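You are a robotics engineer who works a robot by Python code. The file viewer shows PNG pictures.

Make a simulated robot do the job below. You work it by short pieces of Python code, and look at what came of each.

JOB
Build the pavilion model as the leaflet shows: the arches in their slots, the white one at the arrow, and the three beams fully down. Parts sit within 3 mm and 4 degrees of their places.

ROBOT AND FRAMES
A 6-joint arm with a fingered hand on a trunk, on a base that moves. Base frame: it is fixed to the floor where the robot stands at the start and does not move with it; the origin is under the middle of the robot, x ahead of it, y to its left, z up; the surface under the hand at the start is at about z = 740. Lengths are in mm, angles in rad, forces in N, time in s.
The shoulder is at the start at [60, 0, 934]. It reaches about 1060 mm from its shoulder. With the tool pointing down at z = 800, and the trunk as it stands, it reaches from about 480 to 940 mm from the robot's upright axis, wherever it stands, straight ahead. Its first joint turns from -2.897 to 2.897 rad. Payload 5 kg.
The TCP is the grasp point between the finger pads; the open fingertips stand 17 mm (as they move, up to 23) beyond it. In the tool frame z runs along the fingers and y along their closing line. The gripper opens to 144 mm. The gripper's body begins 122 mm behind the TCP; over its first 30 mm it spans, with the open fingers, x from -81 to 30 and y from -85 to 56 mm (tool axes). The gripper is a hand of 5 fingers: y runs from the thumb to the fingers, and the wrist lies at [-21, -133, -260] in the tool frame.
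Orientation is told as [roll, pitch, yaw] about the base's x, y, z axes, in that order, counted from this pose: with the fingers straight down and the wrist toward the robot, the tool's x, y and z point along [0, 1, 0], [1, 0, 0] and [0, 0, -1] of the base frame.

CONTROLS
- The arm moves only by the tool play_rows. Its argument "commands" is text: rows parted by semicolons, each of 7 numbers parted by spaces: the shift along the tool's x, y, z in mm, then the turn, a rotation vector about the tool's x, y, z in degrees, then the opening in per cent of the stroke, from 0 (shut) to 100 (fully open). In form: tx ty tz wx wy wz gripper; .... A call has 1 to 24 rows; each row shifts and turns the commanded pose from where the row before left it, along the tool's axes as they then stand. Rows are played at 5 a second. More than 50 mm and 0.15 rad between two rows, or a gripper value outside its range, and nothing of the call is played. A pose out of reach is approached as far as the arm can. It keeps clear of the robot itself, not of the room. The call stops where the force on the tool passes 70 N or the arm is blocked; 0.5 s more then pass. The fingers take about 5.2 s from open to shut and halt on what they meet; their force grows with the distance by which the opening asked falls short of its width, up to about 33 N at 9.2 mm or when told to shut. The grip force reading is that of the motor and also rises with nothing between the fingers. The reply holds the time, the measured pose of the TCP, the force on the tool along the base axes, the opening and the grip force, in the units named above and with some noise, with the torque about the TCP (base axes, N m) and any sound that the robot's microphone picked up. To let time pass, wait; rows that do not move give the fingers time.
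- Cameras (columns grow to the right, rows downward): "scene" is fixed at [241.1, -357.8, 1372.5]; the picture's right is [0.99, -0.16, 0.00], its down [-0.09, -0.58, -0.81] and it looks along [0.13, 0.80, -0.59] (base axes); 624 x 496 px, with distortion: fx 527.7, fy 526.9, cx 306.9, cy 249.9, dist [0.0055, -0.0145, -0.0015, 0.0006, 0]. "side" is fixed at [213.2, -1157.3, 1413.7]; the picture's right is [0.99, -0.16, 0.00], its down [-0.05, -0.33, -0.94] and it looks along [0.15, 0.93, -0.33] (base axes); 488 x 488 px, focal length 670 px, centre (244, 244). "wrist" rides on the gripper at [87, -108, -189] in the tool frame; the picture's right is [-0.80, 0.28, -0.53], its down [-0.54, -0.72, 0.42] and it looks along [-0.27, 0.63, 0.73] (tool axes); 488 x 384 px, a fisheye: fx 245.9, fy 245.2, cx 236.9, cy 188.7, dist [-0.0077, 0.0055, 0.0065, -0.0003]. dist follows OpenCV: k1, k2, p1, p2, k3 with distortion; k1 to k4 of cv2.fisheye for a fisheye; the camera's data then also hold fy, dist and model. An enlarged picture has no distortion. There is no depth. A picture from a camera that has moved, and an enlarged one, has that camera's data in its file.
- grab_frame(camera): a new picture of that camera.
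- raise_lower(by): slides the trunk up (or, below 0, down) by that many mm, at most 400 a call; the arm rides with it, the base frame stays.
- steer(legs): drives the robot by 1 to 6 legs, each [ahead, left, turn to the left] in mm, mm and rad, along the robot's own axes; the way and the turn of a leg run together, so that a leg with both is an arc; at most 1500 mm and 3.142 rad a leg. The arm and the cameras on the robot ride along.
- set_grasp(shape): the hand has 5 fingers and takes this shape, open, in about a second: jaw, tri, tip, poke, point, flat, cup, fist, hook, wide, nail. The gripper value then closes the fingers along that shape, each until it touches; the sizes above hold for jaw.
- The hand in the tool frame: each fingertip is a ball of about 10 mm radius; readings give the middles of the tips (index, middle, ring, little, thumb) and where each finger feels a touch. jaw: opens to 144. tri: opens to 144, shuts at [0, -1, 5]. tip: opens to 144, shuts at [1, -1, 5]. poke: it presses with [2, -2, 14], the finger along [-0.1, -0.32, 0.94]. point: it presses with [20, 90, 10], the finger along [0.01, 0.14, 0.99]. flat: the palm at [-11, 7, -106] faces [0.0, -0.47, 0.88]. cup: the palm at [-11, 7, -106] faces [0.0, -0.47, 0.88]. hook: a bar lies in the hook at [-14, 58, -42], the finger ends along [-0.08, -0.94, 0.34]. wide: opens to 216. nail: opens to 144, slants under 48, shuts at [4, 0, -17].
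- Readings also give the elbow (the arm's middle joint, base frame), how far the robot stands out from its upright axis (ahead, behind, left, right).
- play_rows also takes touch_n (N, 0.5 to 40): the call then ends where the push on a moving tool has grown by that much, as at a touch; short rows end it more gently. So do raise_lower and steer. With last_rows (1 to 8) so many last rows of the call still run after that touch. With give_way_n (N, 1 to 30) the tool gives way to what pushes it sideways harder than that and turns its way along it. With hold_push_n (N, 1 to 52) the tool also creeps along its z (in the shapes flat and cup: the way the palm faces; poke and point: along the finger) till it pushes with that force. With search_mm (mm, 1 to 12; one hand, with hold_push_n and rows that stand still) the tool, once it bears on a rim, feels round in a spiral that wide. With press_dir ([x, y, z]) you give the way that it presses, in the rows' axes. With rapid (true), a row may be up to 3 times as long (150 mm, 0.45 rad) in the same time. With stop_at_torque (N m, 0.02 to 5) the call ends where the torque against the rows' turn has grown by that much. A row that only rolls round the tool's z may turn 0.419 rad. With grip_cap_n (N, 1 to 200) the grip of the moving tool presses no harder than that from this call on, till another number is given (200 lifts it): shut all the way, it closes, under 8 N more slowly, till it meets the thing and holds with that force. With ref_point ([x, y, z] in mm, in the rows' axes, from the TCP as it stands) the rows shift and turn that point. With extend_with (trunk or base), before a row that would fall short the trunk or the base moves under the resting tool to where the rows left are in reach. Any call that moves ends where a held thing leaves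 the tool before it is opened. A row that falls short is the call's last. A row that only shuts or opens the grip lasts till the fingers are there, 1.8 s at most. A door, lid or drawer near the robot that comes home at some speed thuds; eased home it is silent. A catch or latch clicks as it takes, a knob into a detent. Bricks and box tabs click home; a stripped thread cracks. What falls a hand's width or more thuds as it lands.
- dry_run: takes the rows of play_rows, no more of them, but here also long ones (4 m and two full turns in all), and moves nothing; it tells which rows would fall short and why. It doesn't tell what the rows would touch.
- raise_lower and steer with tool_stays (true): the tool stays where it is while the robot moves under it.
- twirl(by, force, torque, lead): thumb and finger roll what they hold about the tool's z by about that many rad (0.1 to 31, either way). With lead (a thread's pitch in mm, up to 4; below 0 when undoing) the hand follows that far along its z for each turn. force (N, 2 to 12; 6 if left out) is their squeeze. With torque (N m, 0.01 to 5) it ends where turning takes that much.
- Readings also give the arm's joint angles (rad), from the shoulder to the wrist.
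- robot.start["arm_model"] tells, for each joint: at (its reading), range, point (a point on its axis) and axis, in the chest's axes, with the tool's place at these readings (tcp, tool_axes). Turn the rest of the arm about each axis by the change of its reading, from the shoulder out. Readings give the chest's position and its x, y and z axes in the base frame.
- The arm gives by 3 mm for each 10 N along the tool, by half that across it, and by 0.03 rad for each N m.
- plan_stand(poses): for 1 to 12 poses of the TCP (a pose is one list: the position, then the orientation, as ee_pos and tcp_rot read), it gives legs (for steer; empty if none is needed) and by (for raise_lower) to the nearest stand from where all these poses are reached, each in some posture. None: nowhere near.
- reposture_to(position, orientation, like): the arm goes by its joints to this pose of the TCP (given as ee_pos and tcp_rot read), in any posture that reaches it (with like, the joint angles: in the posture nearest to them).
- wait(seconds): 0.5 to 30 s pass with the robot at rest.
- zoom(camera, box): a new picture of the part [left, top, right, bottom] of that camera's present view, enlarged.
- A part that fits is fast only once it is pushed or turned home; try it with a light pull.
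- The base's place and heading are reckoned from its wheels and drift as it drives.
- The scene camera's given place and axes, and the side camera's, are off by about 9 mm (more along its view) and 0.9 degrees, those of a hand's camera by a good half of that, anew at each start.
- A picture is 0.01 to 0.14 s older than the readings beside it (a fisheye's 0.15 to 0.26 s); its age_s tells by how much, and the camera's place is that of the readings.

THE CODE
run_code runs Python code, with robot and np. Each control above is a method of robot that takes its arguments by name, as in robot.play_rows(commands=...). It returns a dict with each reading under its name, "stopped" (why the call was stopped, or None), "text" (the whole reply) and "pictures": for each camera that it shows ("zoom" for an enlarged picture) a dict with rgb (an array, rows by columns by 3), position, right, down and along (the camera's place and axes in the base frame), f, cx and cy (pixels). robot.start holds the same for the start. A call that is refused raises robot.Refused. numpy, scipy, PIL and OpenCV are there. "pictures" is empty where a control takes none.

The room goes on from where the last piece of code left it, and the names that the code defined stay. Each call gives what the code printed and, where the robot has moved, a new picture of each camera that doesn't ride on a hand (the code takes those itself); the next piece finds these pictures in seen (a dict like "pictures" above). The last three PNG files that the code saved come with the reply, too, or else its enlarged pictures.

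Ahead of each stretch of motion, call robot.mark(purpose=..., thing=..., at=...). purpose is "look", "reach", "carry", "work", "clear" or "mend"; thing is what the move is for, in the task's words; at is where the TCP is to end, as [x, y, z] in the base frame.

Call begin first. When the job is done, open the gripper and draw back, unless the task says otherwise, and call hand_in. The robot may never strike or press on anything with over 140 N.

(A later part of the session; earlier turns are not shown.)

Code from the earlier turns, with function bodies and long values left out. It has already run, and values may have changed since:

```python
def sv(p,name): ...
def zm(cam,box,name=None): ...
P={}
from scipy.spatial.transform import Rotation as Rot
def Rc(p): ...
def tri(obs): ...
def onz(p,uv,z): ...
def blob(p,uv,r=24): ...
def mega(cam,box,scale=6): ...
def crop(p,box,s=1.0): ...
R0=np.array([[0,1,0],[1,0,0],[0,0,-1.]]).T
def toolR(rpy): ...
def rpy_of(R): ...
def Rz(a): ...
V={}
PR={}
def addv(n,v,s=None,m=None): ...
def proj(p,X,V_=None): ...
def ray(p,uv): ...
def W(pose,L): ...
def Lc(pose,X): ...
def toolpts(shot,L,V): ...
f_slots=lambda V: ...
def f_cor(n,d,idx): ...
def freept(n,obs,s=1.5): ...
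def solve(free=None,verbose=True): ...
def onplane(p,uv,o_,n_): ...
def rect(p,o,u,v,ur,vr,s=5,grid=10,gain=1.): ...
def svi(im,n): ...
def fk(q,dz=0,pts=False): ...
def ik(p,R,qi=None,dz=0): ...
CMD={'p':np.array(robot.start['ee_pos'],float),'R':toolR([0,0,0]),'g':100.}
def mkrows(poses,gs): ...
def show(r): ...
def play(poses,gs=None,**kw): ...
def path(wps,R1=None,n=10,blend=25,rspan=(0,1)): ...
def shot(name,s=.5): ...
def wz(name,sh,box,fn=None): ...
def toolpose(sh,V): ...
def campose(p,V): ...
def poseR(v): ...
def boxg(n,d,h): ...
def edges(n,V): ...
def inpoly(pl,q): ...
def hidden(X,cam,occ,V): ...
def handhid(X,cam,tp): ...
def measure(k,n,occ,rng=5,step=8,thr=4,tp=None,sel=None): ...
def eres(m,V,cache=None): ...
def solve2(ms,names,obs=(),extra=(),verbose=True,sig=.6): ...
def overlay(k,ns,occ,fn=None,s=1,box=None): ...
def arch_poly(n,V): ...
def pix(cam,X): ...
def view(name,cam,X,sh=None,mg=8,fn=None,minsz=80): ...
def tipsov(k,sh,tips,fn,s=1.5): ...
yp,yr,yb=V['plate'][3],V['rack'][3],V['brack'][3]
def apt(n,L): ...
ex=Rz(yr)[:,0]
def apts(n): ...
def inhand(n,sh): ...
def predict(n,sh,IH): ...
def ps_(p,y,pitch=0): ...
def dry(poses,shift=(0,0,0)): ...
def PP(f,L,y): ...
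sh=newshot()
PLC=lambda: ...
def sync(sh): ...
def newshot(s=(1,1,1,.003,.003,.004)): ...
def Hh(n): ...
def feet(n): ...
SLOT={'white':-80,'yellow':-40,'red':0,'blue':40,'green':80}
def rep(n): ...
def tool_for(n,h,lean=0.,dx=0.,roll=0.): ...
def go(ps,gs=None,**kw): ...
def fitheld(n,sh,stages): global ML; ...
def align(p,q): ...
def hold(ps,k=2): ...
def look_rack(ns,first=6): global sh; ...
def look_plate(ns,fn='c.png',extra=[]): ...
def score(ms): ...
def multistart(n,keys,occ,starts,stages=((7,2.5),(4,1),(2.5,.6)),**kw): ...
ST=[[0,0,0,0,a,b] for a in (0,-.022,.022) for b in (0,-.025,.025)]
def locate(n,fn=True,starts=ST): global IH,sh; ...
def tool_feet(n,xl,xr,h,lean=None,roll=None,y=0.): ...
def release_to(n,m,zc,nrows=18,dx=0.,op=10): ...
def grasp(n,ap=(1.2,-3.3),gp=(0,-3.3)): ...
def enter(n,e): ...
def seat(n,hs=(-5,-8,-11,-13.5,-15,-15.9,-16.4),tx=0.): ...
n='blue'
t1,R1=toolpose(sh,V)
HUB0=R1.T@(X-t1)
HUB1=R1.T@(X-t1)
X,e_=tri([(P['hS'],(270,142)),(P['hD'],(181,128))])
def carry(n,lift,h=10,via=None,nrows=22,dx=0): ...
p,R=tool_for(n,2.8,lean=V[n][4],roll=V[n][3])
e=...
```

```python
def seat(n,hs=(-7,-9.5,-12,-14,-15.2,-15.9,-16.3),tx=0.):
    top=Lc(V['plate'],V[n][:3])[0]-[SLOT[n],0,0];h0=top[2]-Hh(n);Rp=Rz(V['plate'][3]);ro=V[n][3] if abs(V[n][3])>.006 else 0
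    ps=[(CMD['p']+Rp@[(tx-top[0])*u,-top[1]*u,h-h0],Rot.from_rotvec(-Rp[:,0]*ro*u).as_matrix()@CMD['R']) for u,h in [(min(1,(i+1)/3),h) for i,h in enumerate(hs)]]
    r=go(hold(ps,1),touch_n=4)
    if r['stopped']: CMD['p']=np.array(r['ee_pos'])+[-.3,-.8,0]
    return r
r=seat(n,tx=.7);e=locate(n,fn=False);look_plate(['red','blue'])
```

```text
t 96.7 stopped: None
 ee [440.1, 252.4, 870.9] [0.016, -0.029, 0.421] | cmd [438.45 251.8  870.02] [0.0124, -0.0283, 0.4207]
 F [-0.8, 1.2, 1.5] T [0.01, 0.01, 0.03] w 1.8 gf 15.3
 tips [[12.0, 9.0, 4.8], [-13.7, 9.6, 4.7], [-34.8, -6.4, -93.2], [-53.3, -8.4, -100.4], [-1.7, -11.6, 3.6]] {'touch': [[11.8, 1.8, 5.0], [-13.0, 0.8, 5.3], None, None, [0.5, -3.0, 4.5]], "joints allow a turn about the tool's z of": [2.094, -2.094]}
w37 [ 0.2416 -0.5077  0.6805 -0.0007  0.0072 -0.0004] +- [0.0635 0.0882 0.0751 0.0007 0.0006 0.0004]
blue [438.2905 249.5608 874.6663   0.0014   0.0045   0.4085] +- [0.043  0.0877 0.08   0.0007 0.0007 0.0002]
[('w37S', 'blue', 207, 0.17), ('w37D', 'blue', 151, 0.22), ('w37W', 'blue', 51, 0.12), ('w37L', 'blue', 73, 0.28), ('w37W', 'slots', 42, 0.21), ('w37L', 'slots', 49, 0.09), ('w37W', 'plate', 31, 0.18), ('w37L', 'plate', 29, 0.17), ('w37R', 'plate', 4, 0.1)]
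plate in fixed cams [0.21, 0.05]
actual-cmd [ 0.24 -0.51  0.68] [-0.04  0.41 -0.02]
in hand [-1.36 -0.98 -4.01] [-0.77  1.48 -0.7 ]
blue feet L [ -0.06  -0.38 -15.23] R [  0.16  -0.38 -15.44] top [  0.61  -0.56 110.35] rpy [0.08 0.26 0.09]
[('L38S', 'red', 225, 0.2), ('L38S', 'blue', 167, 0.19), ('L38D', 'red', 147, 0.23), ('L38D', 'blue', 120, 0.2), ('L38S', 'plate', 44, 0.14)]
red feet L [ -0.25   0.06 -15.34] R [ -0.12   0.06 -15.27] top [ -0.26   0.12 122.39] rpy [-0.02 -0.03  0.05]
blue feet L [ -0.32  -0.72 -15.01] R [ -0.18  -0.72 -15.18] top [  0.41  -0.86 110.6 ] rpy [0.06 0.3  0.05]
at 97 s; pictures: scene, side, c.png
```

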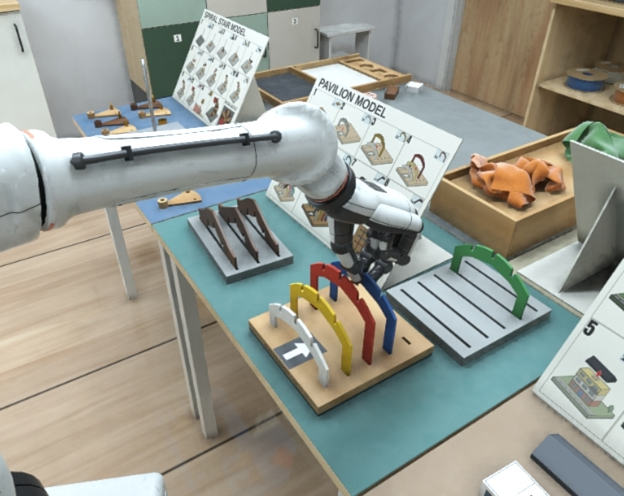

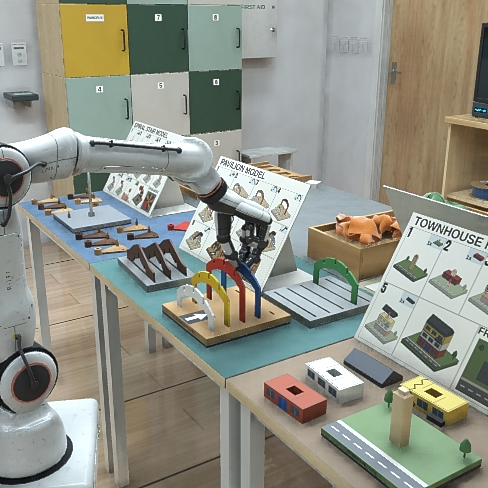

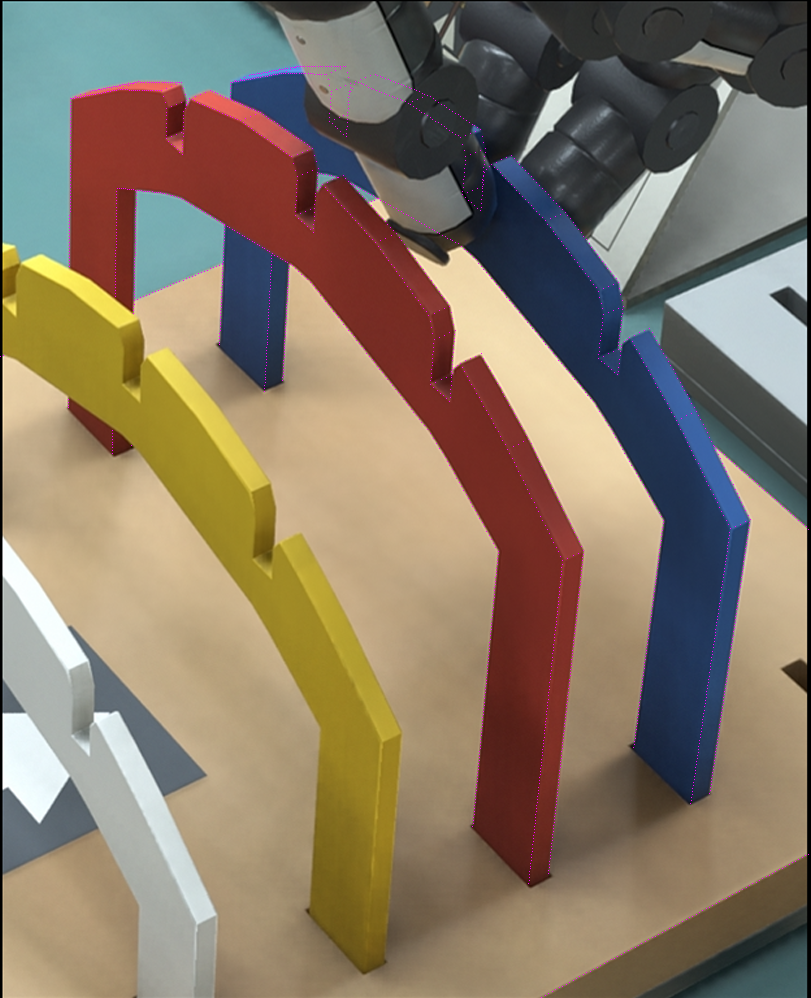

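```python
Rp=Rz(V['plate'][3])
robot.mark(purpose='clear',thing='blue arch',at=(CMD['p']+[0,0,32]).tolist())
p0=CMD['p'].copy()
r=go([(p0+Rp@d,CMD['R']) for d in np.array([[.4,0,.8],[1.2,0,3.5],[1.4,0,9],[1.4,0,17],[1.6,0,26],[2,0,32]])],8.8)
g=apt('green',[0,0,-3]);ov=g+[0,0,32]
robot.mark(purpose='reach',thing='green arch',at=g.tolist())
r=go(hold(path([np.r_[ov[:2],ov[2]+22],ov],toolR([0,0,yr]),n=14,blend=40,rspan=(.1,.9)),2),8.8)
look_plate(['white','yellow','red','blue'])
look_rack(['green'])
```

```text
t 99.2 stopped: None
 ee [440.8, 255.3, 902.5] [0.017, -0.028, 0.422] | cmd [440.52 252.08 902.7 ] [0.0147, -0.0215, 0.4203]
 F [-0.3, 0.1, -0.2] T [0.0, -0.03, 0.01] w 13.8 gf 0.1
 tips [[11.7, 15.8, 4.9], [-12.6, 16.1, 5.0], [-34.9, -10.1, -78.8], [-52.5, -11.7, -87.5], [0.0, -17.3, 4.1]] {"joints allow a turn about the tool's z of": [1.92, -2.094]}
t 103.2 stopped: None
 ee [680.6, 299.3, 875.5] [0.002, -0.001, 0.399] | cmd [681.46 296.56 876.37] [0.0, 0.0, 0.3942]
 F [0.8, -0.9, 0.4] T [0.02, -0.01, -0.03] w 13.8 gf 0.1
 tips [[11.7, 15.8, 4.9], [-12.6, 16.1, 5.0], [-34.9, -10.1, -78.8], [-50.6, -12.4, -88.5], [0.0, -17.3, 4.1]] {'mean force': [0.17, 0.19, -0.17], "joints allow a turn about the tool's z of": [0.873, -0.698]}
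[('L39S', 'white', 175, 0.24), ('L39S', 'yellow', 211, 0.15), ('L39S', 'red', 227, 0.18), ('L39S', 'blue', 203, 0.19), ('L39D', 'white', 109, 0.23), ('L39D', 'yellow', 114, 0.2), ('L39D', 'red', 148, 0.24), ('L39D', 'blue', 125, 0.23), ('L39S', 'plate', 149, 0.06)]
white feet L [  0.07  -0.26 -15.44] R [  0.15  -0.26 -15.72] top [-0.08 -0.44 74.11] rpy [ 0.11 -0.12  0.03]
yellow feet L [  0.06  -0.24 -15.72] R [ -0.01  -0.24 -15.49] top [ 0.05 -0.06 98.08] rpy [-0.09  0.01 -0.03]
red feet L [ -0.16   0.31 -15.52] R [ -0.15   0.31 -15.48] top [  2.91   0.34 122.16] rpy [-0.01  1.27  0.  ]
blue feet L [ -0.2   -0.6  -15.45] R [ -0.16  -0.6  -15.29] top [  1.6   -0.47 110.31] rpy [-0.06  0.81  0.01]
[('w40S', 'green', 184, 0.18), ('w40S', 'rack', 53, 0.09), ('w40D', 'green', 130, 0.18), ('w40D', 'rack', 83, 0.05), ('w40W', 'green', 64, 0.12), ('w40W', 'rack', 67, 0.03)]
green [[43.52  0.07 86.95]] [0.01 1.89 0.  ]
actual-cmd [ 0.98 -0.64 -0.96] [ 0.07 -0.01  0.25]
tcp in rack [[ 43.93  -0.89 115.12]]
at 103 s; pictures: scene, side, c.png, a.png, b.png
```

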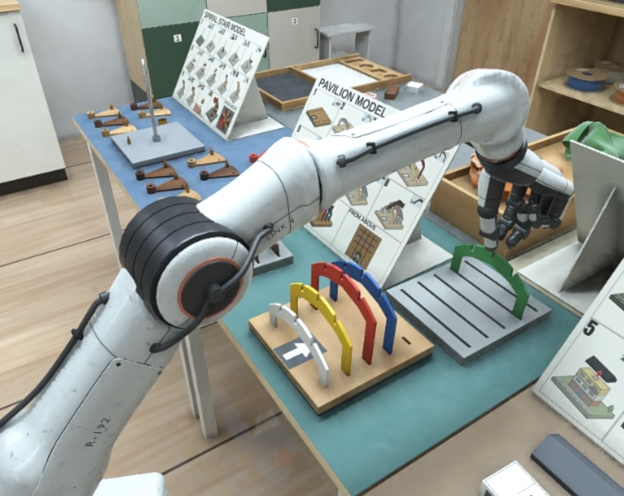

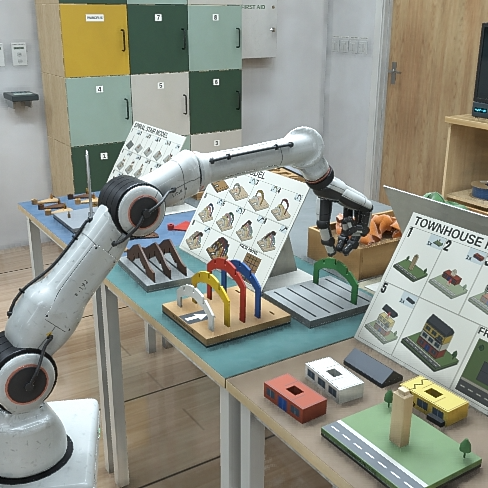

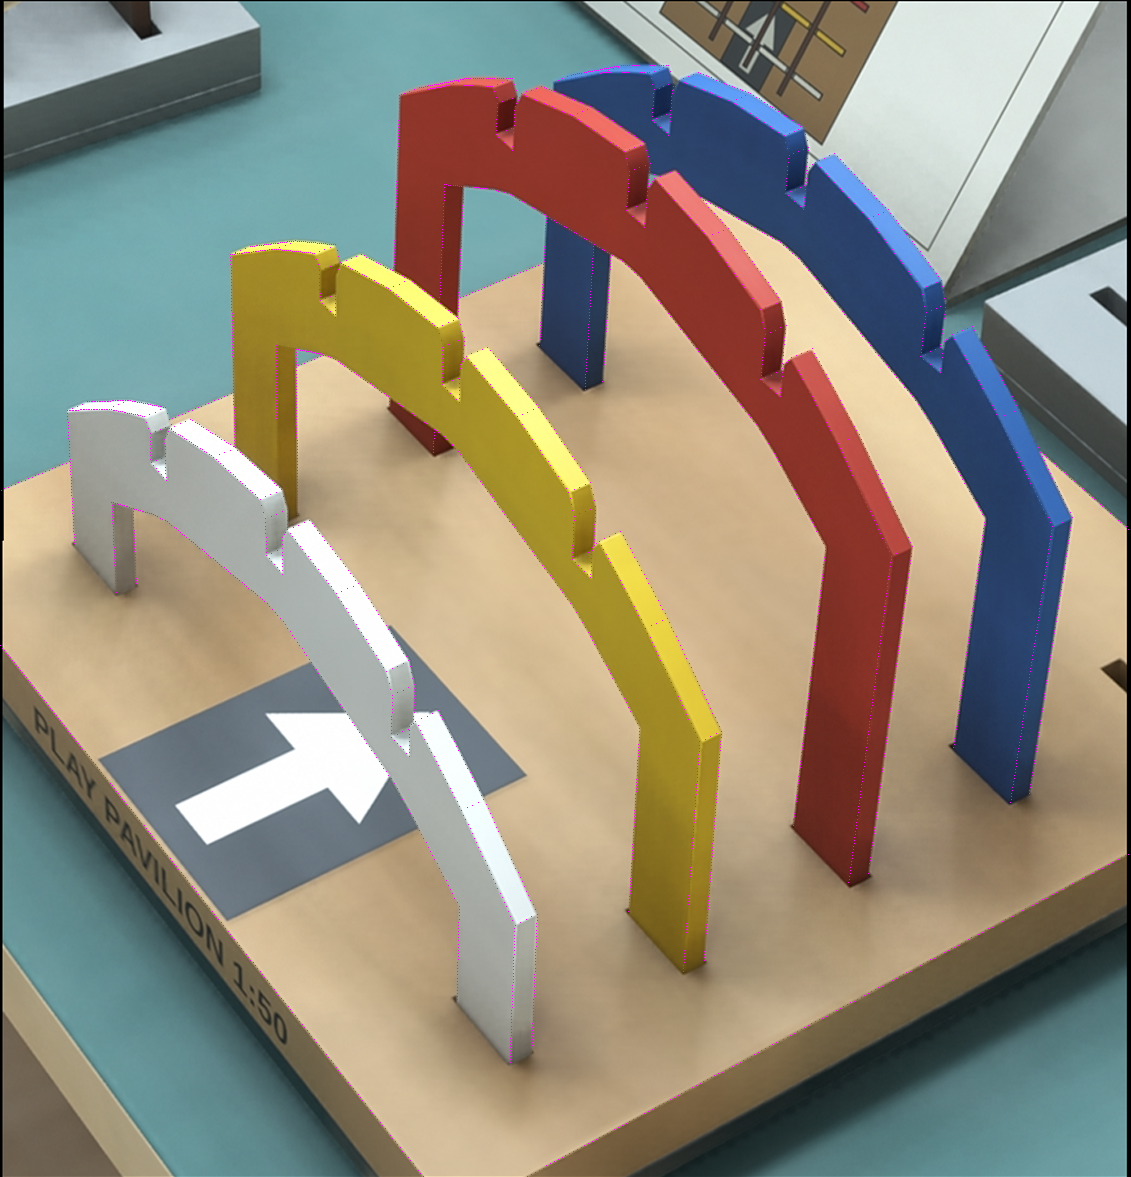

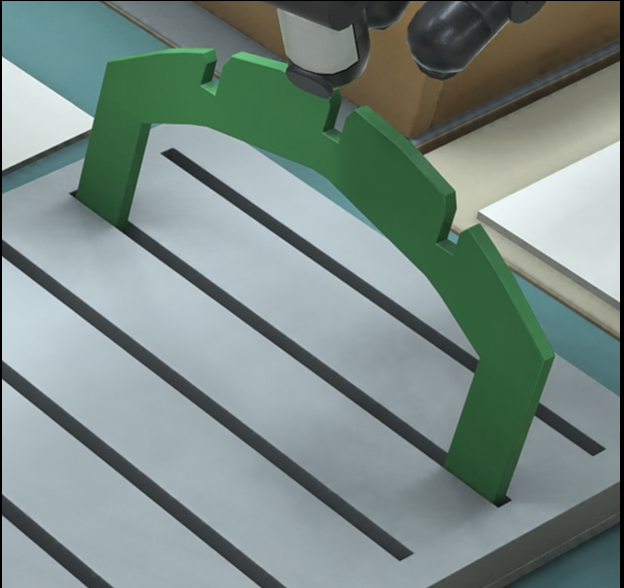

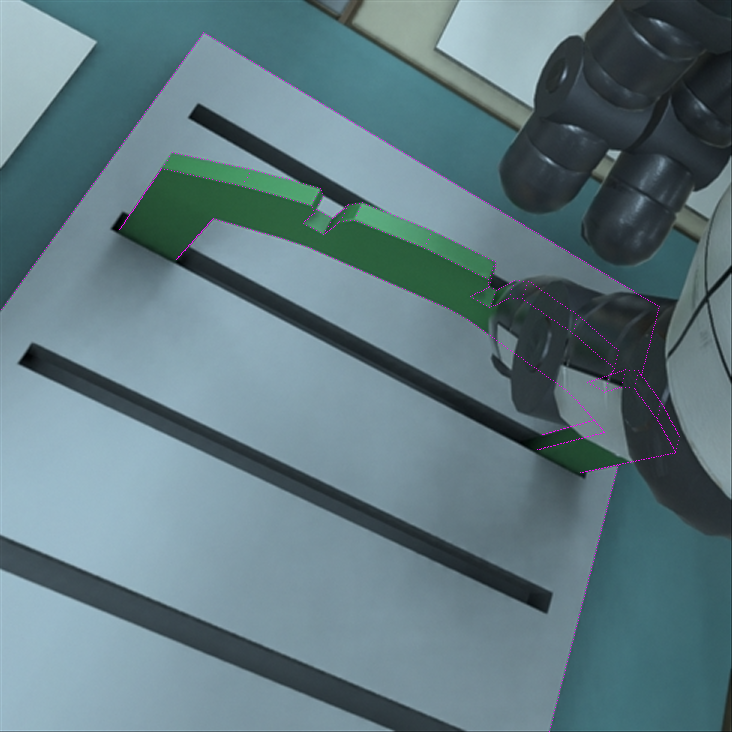

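```python
n='green'
def grasp(n,ap=(1.2,-3.3),gp=(0,-3.3),pitch=0.,op=10):
    g=apt(n,[gp[0],-.3,gp[1]]);a=apt(n,[ap[0],-.3,ap[1]]);robot.mark(purpose='reach',thing=n+' arch',at=g.tolist())
    r=go(path([a+[0,0,20],a],toolR([0,pitch,yr]),n=8,blend=8),op,touch_n=4)
    if r['stopped']: raise RuntimeError('touch')
    r=go(hold(path([g],n=2),2),0,grip_cap_n=15)
    assert r['gripper_force']>10 and sum(t is not None for t in r.get('touch',[]))>=3
    return r
r=grasp(n,ap=(0,-2.8),gp=(0,-2.8),pitch=.05,op=8.8)
look_rack(['green'],first=9)
IH=(inhand(n,sh)[0],R0.T@Rot.from_euler('xyz',[-.5,1.6,0],degrees=True).as_matrix());print(IH[0])
assert -6<IH[0][2]<-1.8
r=carry(n,55,h=9,via=[-105,8,0],nrows=14,dx=.5)
e=locate(n)
```

```text
t 105.3 stopped: None
 ee [681.1, 298.9, 845.6] [-0.004, 0.045, 0.392] | cmd [681.73 296.34 844.45] [-0.0, 0.05, 0.3943]
 F [-0.5, 0.1, -0.6] T [0.03, 0.02, -0.02] w 13.8 gf 0.0
 tips [[11.7, 15.8, 4.9], [-12.6, 16.1, 5.0], [-34.9, -10.1, -78.8], [-50.6, -12.4, -88.5], [0.0, -17.3, 4.1]] {"joints allow a turn about the tool's z of": [0.698, -0.698]}
t 107.4 stopped: None
 ee [681.2, 299.0, 845.9] [-0.003, 0.043, 0.395] | cmd [681.73 296.34 844.45] [-0.0, 0.05, 0.3943]
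 F [0.3, 1.1, -0.7] T [0.05, -0.06, 0.04] w 2.7 gf 14.6
 tips [[12.1, 9.8, 5.5], [-12.8, 9.1, 4.7], [-36.2, -9.0, -91.9], [-51.4, -8.4, -100.4], [0.3, -11.9, 2.8]] {'mean force': [0.16, 0.01, -0.03], 'touch': [[11.8, 1.7, 5.4], [-13.1, 1.7, 4.3], None, None, [0.9, -2.9, 3.6]], "joints allow a turn about the tool's z of": [0.698, -0.698]}
[('w41S', 'green', 165, 0.16), ('w41S', 'rack', 48, 0.14), ('w41D', 'green', 115, 0.18), ('w41D', 'rack', 83, 0.06), ('w41W', 'green', 61, 0.12), ('w41W', 'rack', 55, 0.03)]
green [[42.93 -0.28 87.51]] [ 0.39  1.65 -0.15]
actual-cmd [0.22 1.02 1.86] [-0.17 -0.38 -0.08]
tcp in rack [[44.02  0.62 86.01]]
[-0.91 -1.16 -1.44]
Traceback (most recent call last):
  File "code58", line 13, in <module>
    assert -6<IH[0][2]<-1.8
           ^^^^^^^^^^^^^^^^
AssertionError
at 107 s; pictures: scene, side, a.png, b.png
```

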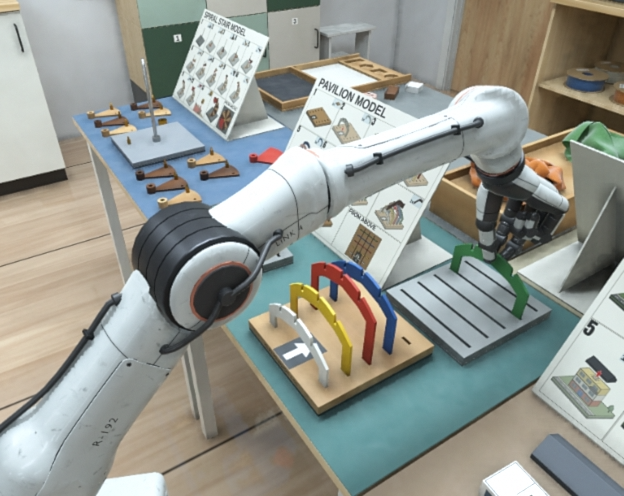

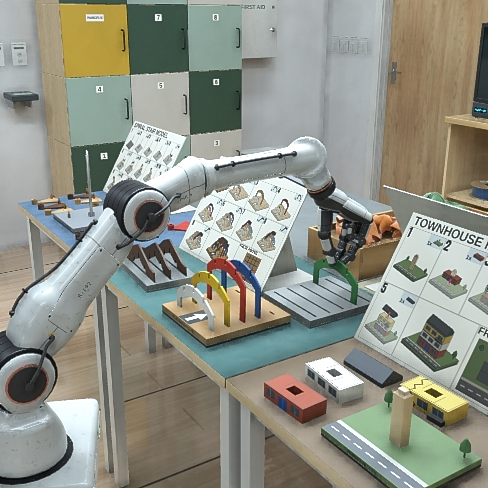

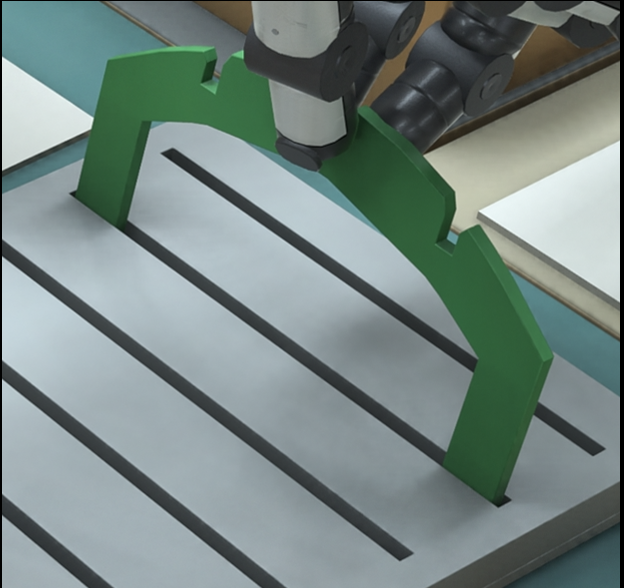

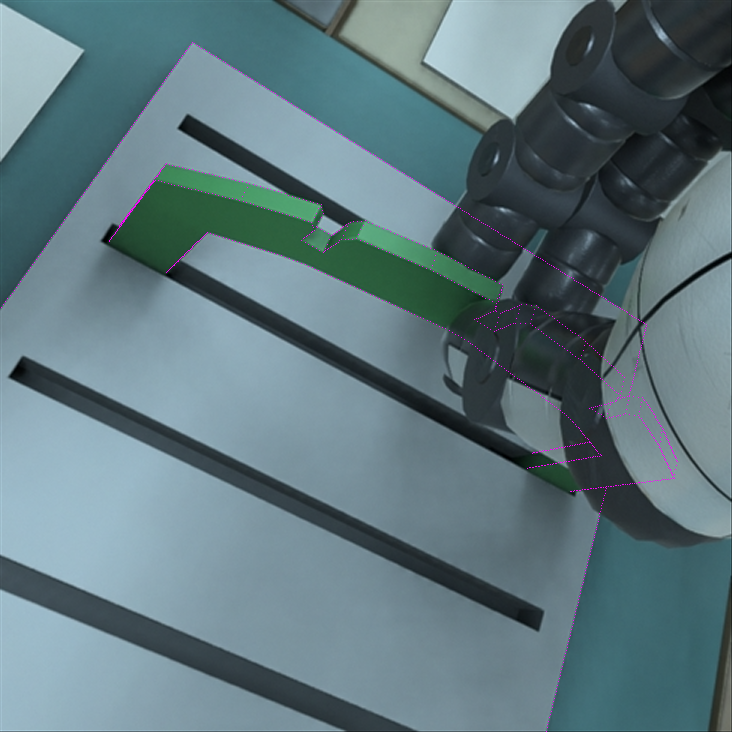

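```python
robot.mark(purpose='carry',thing='green arch',at=tool_for(n,-15.6)[0].tolist())
pg=CMD['p'].copy();r=go(hold(path([pg+0.4*ex+[0,0,12]],n=3),1),touch_n=6)
V[n][:3]+=[0,0,12];PR[n]=(V[n].copy(),PR[n][1])
look_rack(['green'],first=9);print(inhand(n,sh)[0],np.degrees(Rot.from_matrix(R0@inhand(n,sh)[1]).as_euler('xyz')))
```

```text
t 108.4 stopped: None
 ee [681.6, 300.7, 856.6] [-0.004, 0.043, 0.392] | cmd [682.32 297.51 858.31] [-0.0052, 0.045, 0.3926]
 F [-0.1, 0.7, -0.7] T [-0.01, 0.02, 0.03] w 2.6 gf 15.6
 tips [[12.1, 9.8, 5.5], [-12.8, 9.1, 4.7], [-35.7, -6.2, -92.9], [-51.4, -8.4, -100.4], [0.3, -11.9, 2.8]] {'touch': [[12.2, 2.5, 4.8], [-13.0, 1.9, 4.4], None, None, [1.0, -3.1, 2.6]], "joints allow a turn about the tool's z of": [0.698, -0.524]}
[('w42S', 'green', 185, 0.14), ('w42S', 'rack', 67, 0.14), ('w42D', 'green', 126, 0.17), ('w42D', 'rack', 75, 0.04), ('w42W', 'green', 65, 0.13), ('w42W', 'rack', 56, 0.04)]
green [[42.61  0.28 98.02]] [1.04 1.65 0.01]
actual-cmd [-0.41  0.23 -2.41] [-0.02  0.15 -0.07]
tcp in rack [[44.13  0.99 95.61]]
[-0.72 -1.63 -2.34] [ 1.29 -1.07  0.17]
at 108 s; pictures: scene, side, a.png, b.png
```

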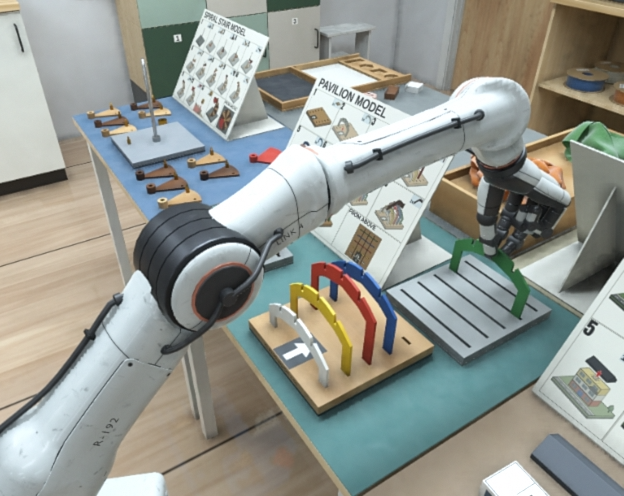

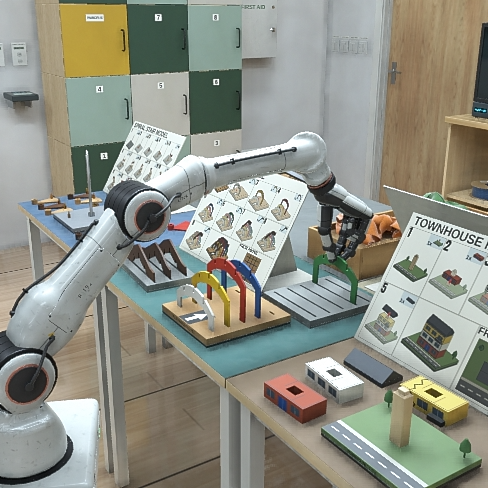

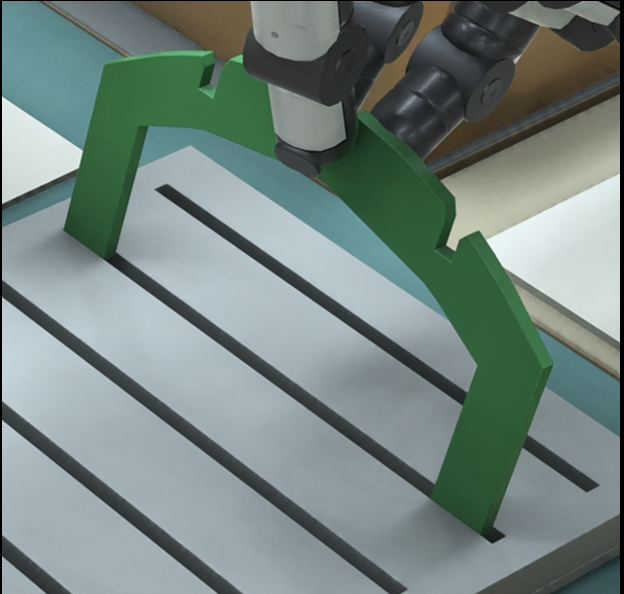

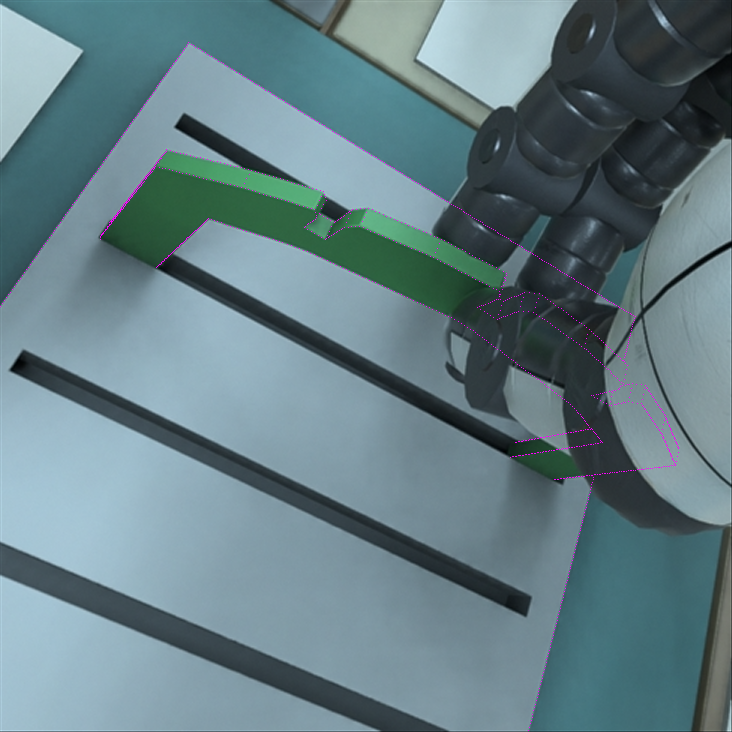

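```python
CMD['p']=CMD['p']+[0,0,.9]
IH=(np.array([-.8,-1.2,-1.5]),R0.T@Rot.from_euler('xyz',[1.0,2.5,0.2],degrees=True).as_matrix())
p,R=tool_for(n,9,dx=.5,lean=.01);up=pg+[0,0,58];ov=W(V['rack'],[-105,8,0])[0];ov[2]=up[2]
r=go(hold(path([up,ov,np.r_[p[:2],up[2]],p],R,n=15,blend=30,rspan=(.2,.9)),3))
e=locate(n,starts=ST+[[0,0,0,0,.045,0],[0,0,0,0,-.045,0]])
```

```text
t 112.1 stopped: None
 ee [474.1, 268.3, 875.6] [-0.019, -0.035, 0.405] | cmd [476.48 267.47 873.53] [-0.0173, -0.0337, 0.4042]
 F [0.1, -0.4, 0.5] T [-0.02, 0.02, -0.01] w 2.4 gf 15.2
 tips [[12.1, 9.8, 5.5], [-12.8, 9.1, 4.7], [-35.7, -6.2, -92.9], [-51.4, -8.4, -100.4], [0.3, -11.9, 2.8]] {'mean force': [-0.2, -0.1, -0.27], 'touch': [[13.1, 1.2, 5.0], [-13.0, 1.1, 5.1], None, None, [-0.1, -2.8, 3.7]], "joints allow a turn about the tool's z of": [1.92, -2.094]}
w43 [-1.2414 -0.3538  1.6945 -0.0006 -0.      0.0001] +- [0.0684 0.0917 0.0832 0.0007 0.0005 0.0004]
green [474.5015 265.7799 876.7246   0.0168  -0.0024   0.3881] +- [0.0403 0.0745 0.0601 0.0006 0.0005 0.0003]
[('w43S', 'green', 177, 0.19), ('w43D', 'green', 108, 0.2), ('w43W', 'green', 50, 0.18), ('w43L', 'green', 91, 0.29), ('w43W', 'slots', 39, 0.18), ('w43L', 'slots', 54, 0.29), ('w43W', 'plate', 33, 0.15), ('w43L', 'plate', 36, 0.24), ('w43R', 'green', 1, 0.2), ('w43R', 'plate', 7, 0.08)]
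plate in fixed cams [0.18, 0.09]
actual-cmd [-1.24 -0.35  1.69] [-0.03 -0.    0.  ]
in hand [-0.97 -1.15 -1.53] [ 1.96  1.8  -0.9 ]
green feet L [ 1.93  1.68 11.96] R [-0.81  1.73  9.51] top [  0.28  -0.   112.41] rpy [ 0.96 -0.14 -1.08]
at 112 s; pictures: scene, side, a.png
```

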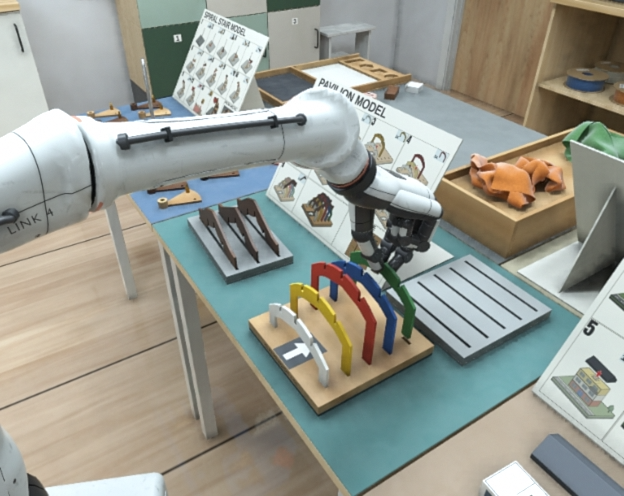

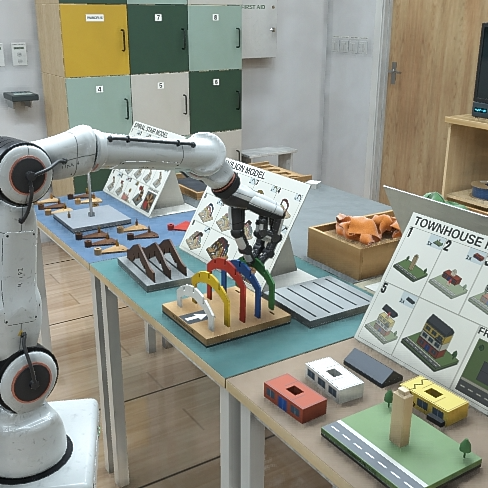

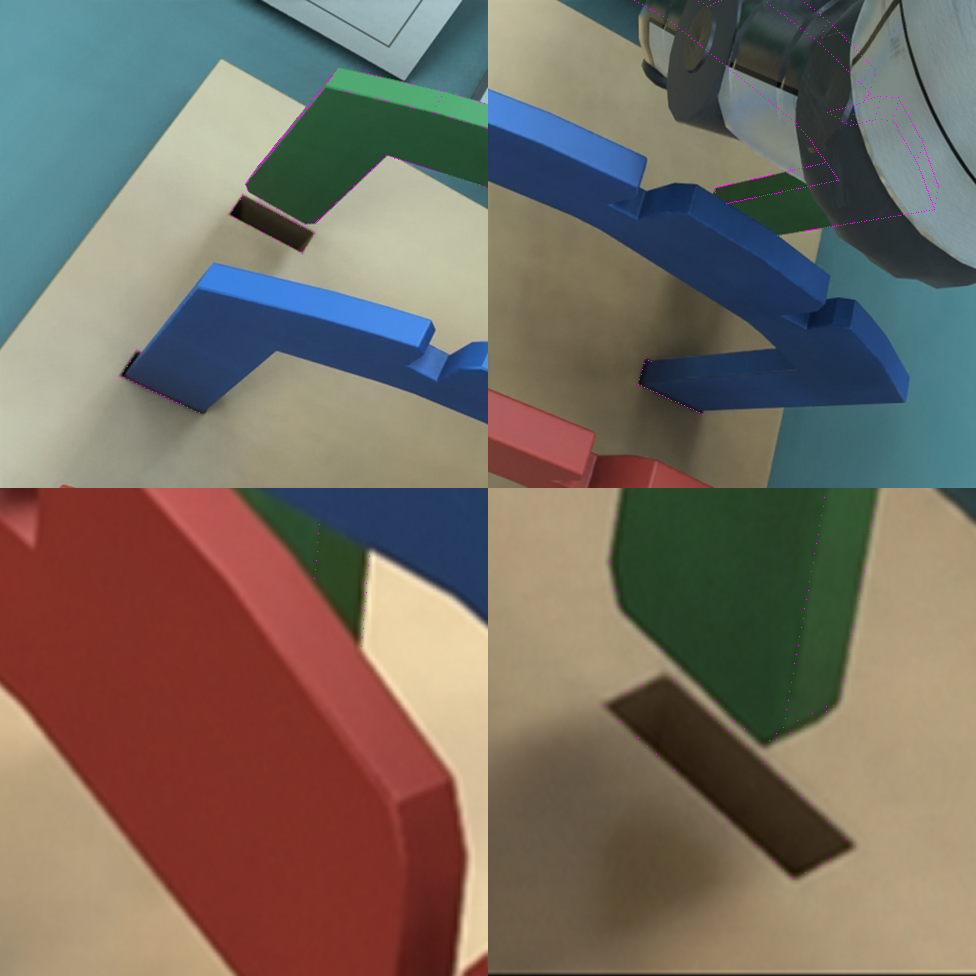

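```python
p,R=tool_for(n,3.0,lean=.008,roll=0.003)
r=go(hold(path([p],R,n=4,rspan=(0,.8))))
e=locate(n)
if abs(e[0,0]-e[1,0])<1.8 and abs(e[:,:2]).max()<3 and e[:,2].min()>1.2:
    r=enter(n,e);e=locate(n)
look_plate(['red','blue']);
```

```text
t 113.4 stopped: None
 ee [474.3, 269.2, 867.5] [-0.027, -0.03, 0.42] | cmd [475.81 267.04 867.47] [-0.0316, -0.0229, 0.4236]
 F [0.2, -0.8, 0.0] T [-0.04, 0.0, -0.02] w 2.4 gf 15.0
 tips [[12.1, 9.8, 5.5], [-12.8, 9.1, 4.7], [-35.7, -6.2, -92.9], [-51.4, -8.4, -100.4], [0.3, -11.9, 2.8]] {'mean force': [-0.26, 0.09, -0.35], 'touch': [[12.4, 1.8, 5.1], [-12.8, 0.8, 4.4], None, None, [-0.3, -3.1, 4.3]], "joints allow a turn about the tool's z of": [1.92, -2.094]}
w44 [-0.545   1.2811  0.3628  0.005  -0.0075 -0.0044] +- [0.0769 0.0887 0.0893 0.0008 0.0007 0.0004]
green [474.8162 266.9021 868.8996   0.0076   0.0023   0.4021] +- [0.0441 0.077  0.0649 0.0007 0.0006 0.0004]
[('w44S', 'green', 169, 0.17), ('w44D', 'green', 115, 0.22), ('w44W', 'green', 50, 0.19), ('w44L', 'green', 94, 0.43), ('w44W', 'slots', 38, 0.13), ('w44L', 'slots', 41, 0.26), ('w44W', 'plate', 32, 0.29), ('w44L', 'plate', 33, 0.18), ('w44R', 'plate', 5, 0.28)]
plate in fixed cams [0.22, 0.07]
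actual-cmd [-0.54  1.28  0.36] [ 0.29 -0.43 -0.25]
in hand [-1.15 -0.95 -1.06] [ 2.13  1.98 -0.92]
green feet L [1.14 1.67 3.45] R [0.43 1.68 2.35] top [  1.02   0.9  104.59] rpy [ 0.43  0.13 -0.28]
t 115.4 stopped: stopped in row 7: the force on the tool changed by as much as was asked; the commanded pose now lies on the row's line, as far along as the tool got
 ee [475.3, 268.3, 862.9] [-0.027, -0.029, 0.429] | cmd [475.2  266.47 861.44] [-0.0301, -0.0317, 0.4226]
 F [-0.5, -0.1, 1.4] T [0.01, 0.02, -0.02] w 2.1 gf 15.1
 tips [[12.1, 9.8, 5.5], [-11.3, 8.4, 5.6], [-35.7, -6.2, -92.9], [-51.4, -8.4, -100.4], [0.3, -11.9, 2.8]] {'touch': [[13.1, 1.9, 4.7], [-11.9, 1.5, 4.9], None, None, [-0.4, -3.8, 3.9]], "joints allow a turn about the tool's z of": [1.92, -2.094], 'stopped in row 7': "the force on the tool changed by as much as was asked; the commanded pose now lies on the row's line, as far along as the tool got"}
w45 [ 1.3806 -1.2099 -0.4089  0.0022  0.004   0.0058] +- [0.0778 0.0915 0.0891 0.0008 0.0008 0.0004]
green [475.7629 265.3675 863.8412   0.0041   0.0123   0.4115] +- [0.0497 0.0763 0.0682 0.0007 0.0007 0.0004]
[('w45S', 'green', 164, 0.16), ('w45D', 'green', 110, 0.18), ('w45W', 'green', 49, 0.11), ('w45L', 'green', 89, 0.35), ('w45W', 'slots', 39, 0.19), ('w45L', 'slots', 39, 0.11), ('w45W', 'plate', 31, 0.17), ('w45L', 'plate', 33, 0.19), ('w45R', 'plate', 4, 0.07)]
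plate in fixed cams [0.08, 0.07]
actual-cmd [ 1.38 -1.21 -0.41] [0.13 0.23 0.33]
in hand [-0.62 -0.91 -1.36] [ 1.72  2.39 -0.9 ]
green feet L [-0.3  -0.47 -1.85] R [ 0.35 -0.47 -2.46] top [ 1.28 -0.88 99.53] rpy [0.24 0.71 0.26]
[('L46S', 'red', 233, 0.18), ('L46S', 'blue', 209, 0.19), ('L46D', 'red', 150, 0.21), ('L46D', 'blue', 126, 0.22), ('L46S', 'plate', 44, 0.38)]
red feet L [ -0.09   0.34 -15.55] R [ -0.17   0.34 -15.48] top [  2.89   0.41 122.15] rpy [-0.03  1.26 -0.03]
blue feet L [ -0.08  -0.47 -15.42] R [ -0.07  -0.47 -15.38] top [  1.57  -0.43 110.28] rpy [-0.01  0.75  0.01]
at 115 s; pictures: scene, side, a.png, c.png
```

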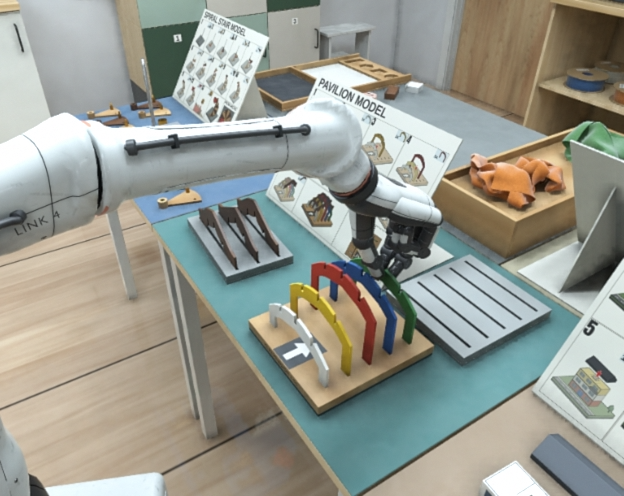

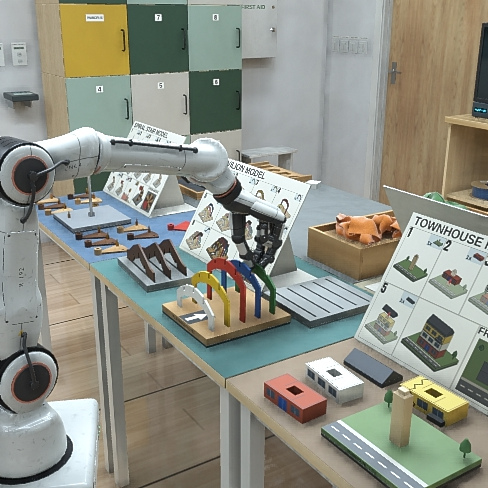

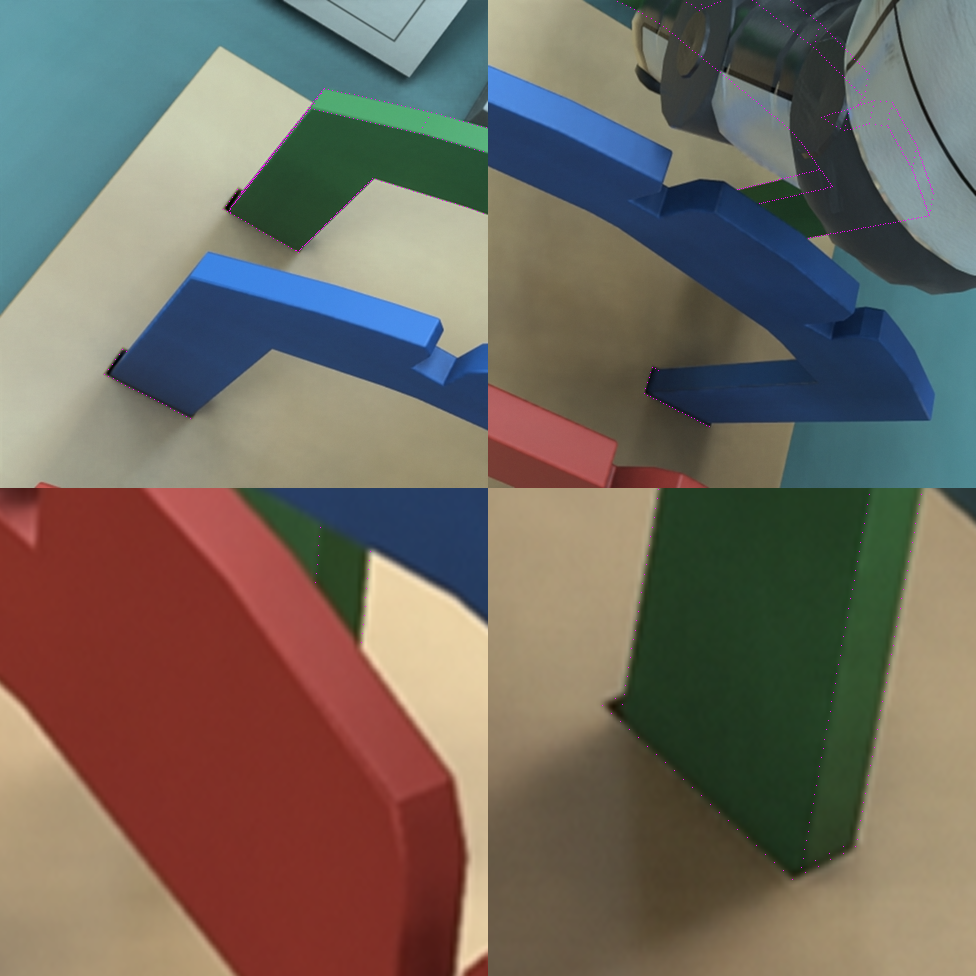

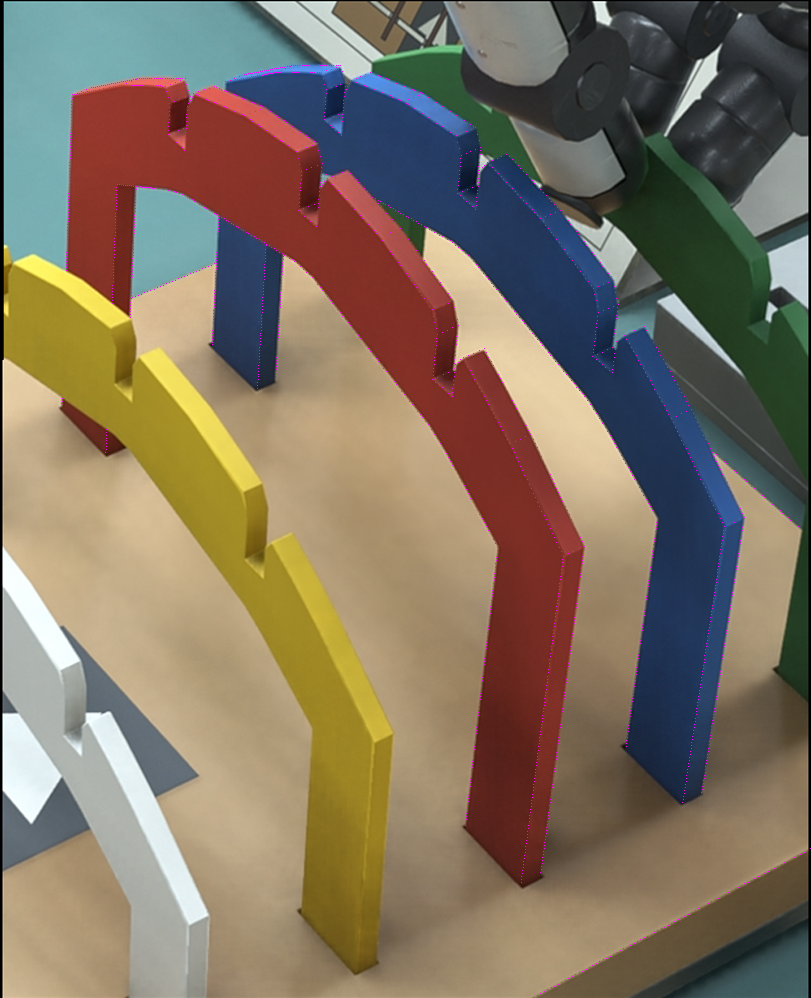

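```python
ps=[tool_for(n,h,lean=.012,roll=.002) for h in (-1.9,-2.4,-3.3,-4.6,-6)]
r=go(hold(ps),touch_n=4)
if r['stopped']: CMD['p']=np.array(r['ee_pos'])+[.8,-1.5,0]
e=locate(n)
```

```text
t 117.0 stopped: None
 ee [475.2, 268.0, 857.1] [-0.027, -0.029, 0.429] | cmd [476.06 266.88 858.65] [-0.0285, -0.0293, 0.4239]
 F [0.6, 0.9, -0.4] T [0.0, 0.0, -0.03] w 2.1 gf 15.1
 tips [[12.1, 9.8, 5.5], [-11.3, 8.4, 5.6], [-35.7, -6.2, -92.9], [-51.4, -8.4, -100.4], [0.3, -11.9, 2.8]] {'mean force': [0.24, 0.11, -0.09], 'touch': [[12.4, 1.7, 5.1], [-12.5, 1.1, 4.8], None, None, [0.4, -2.3, 3.8]], "joints allow a turn about the tool's z of": [1.92, -2.094]}
w47 [ 0.6166 -0.2146  0.0637  0.0017  0.0005  0.0046] +- [0.0789 0.0882 0.0893 0.0008 0.0008 0.0004]
green [476.0826 265.6387 860.0375   0.0042   0.0158   0.4095] +- [0.0506 0.0766 0.0711 0.0007 0.0008 0.0004]
[('w47S', 'green', 161, 0.15), ('w47D', 'green', 108, 0.18), ('w47W', 'green', 49, 0.11), ('w47L', 'green', 88, 0.36), ('w47W', 'slots', 40, 0.17), ('w47L', 'slots', 39, 0.12), ('w47W', 'plate', 29, 0.13), ('w47L', 'plate', 33, 0.28), ('w47R', 'plate', 3, 0.05)]
plate in fixed cams [0.06, 0.04]
actual-cmd [ 0.62 -0.21  0.06] [0.1  0.03 0.27]
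in hand [-0.73 -0.93 -1.34] [ 1.74  2.62 -1.02]
green feet L [-0.11 -0.34 -5.65] R [ 0.25 -0.34 -6.26] top [ 1.68 -0.76 95.73] rpy [0.24 0.91 0.15]
at 117 s; pictures: scene, side, a.png
```

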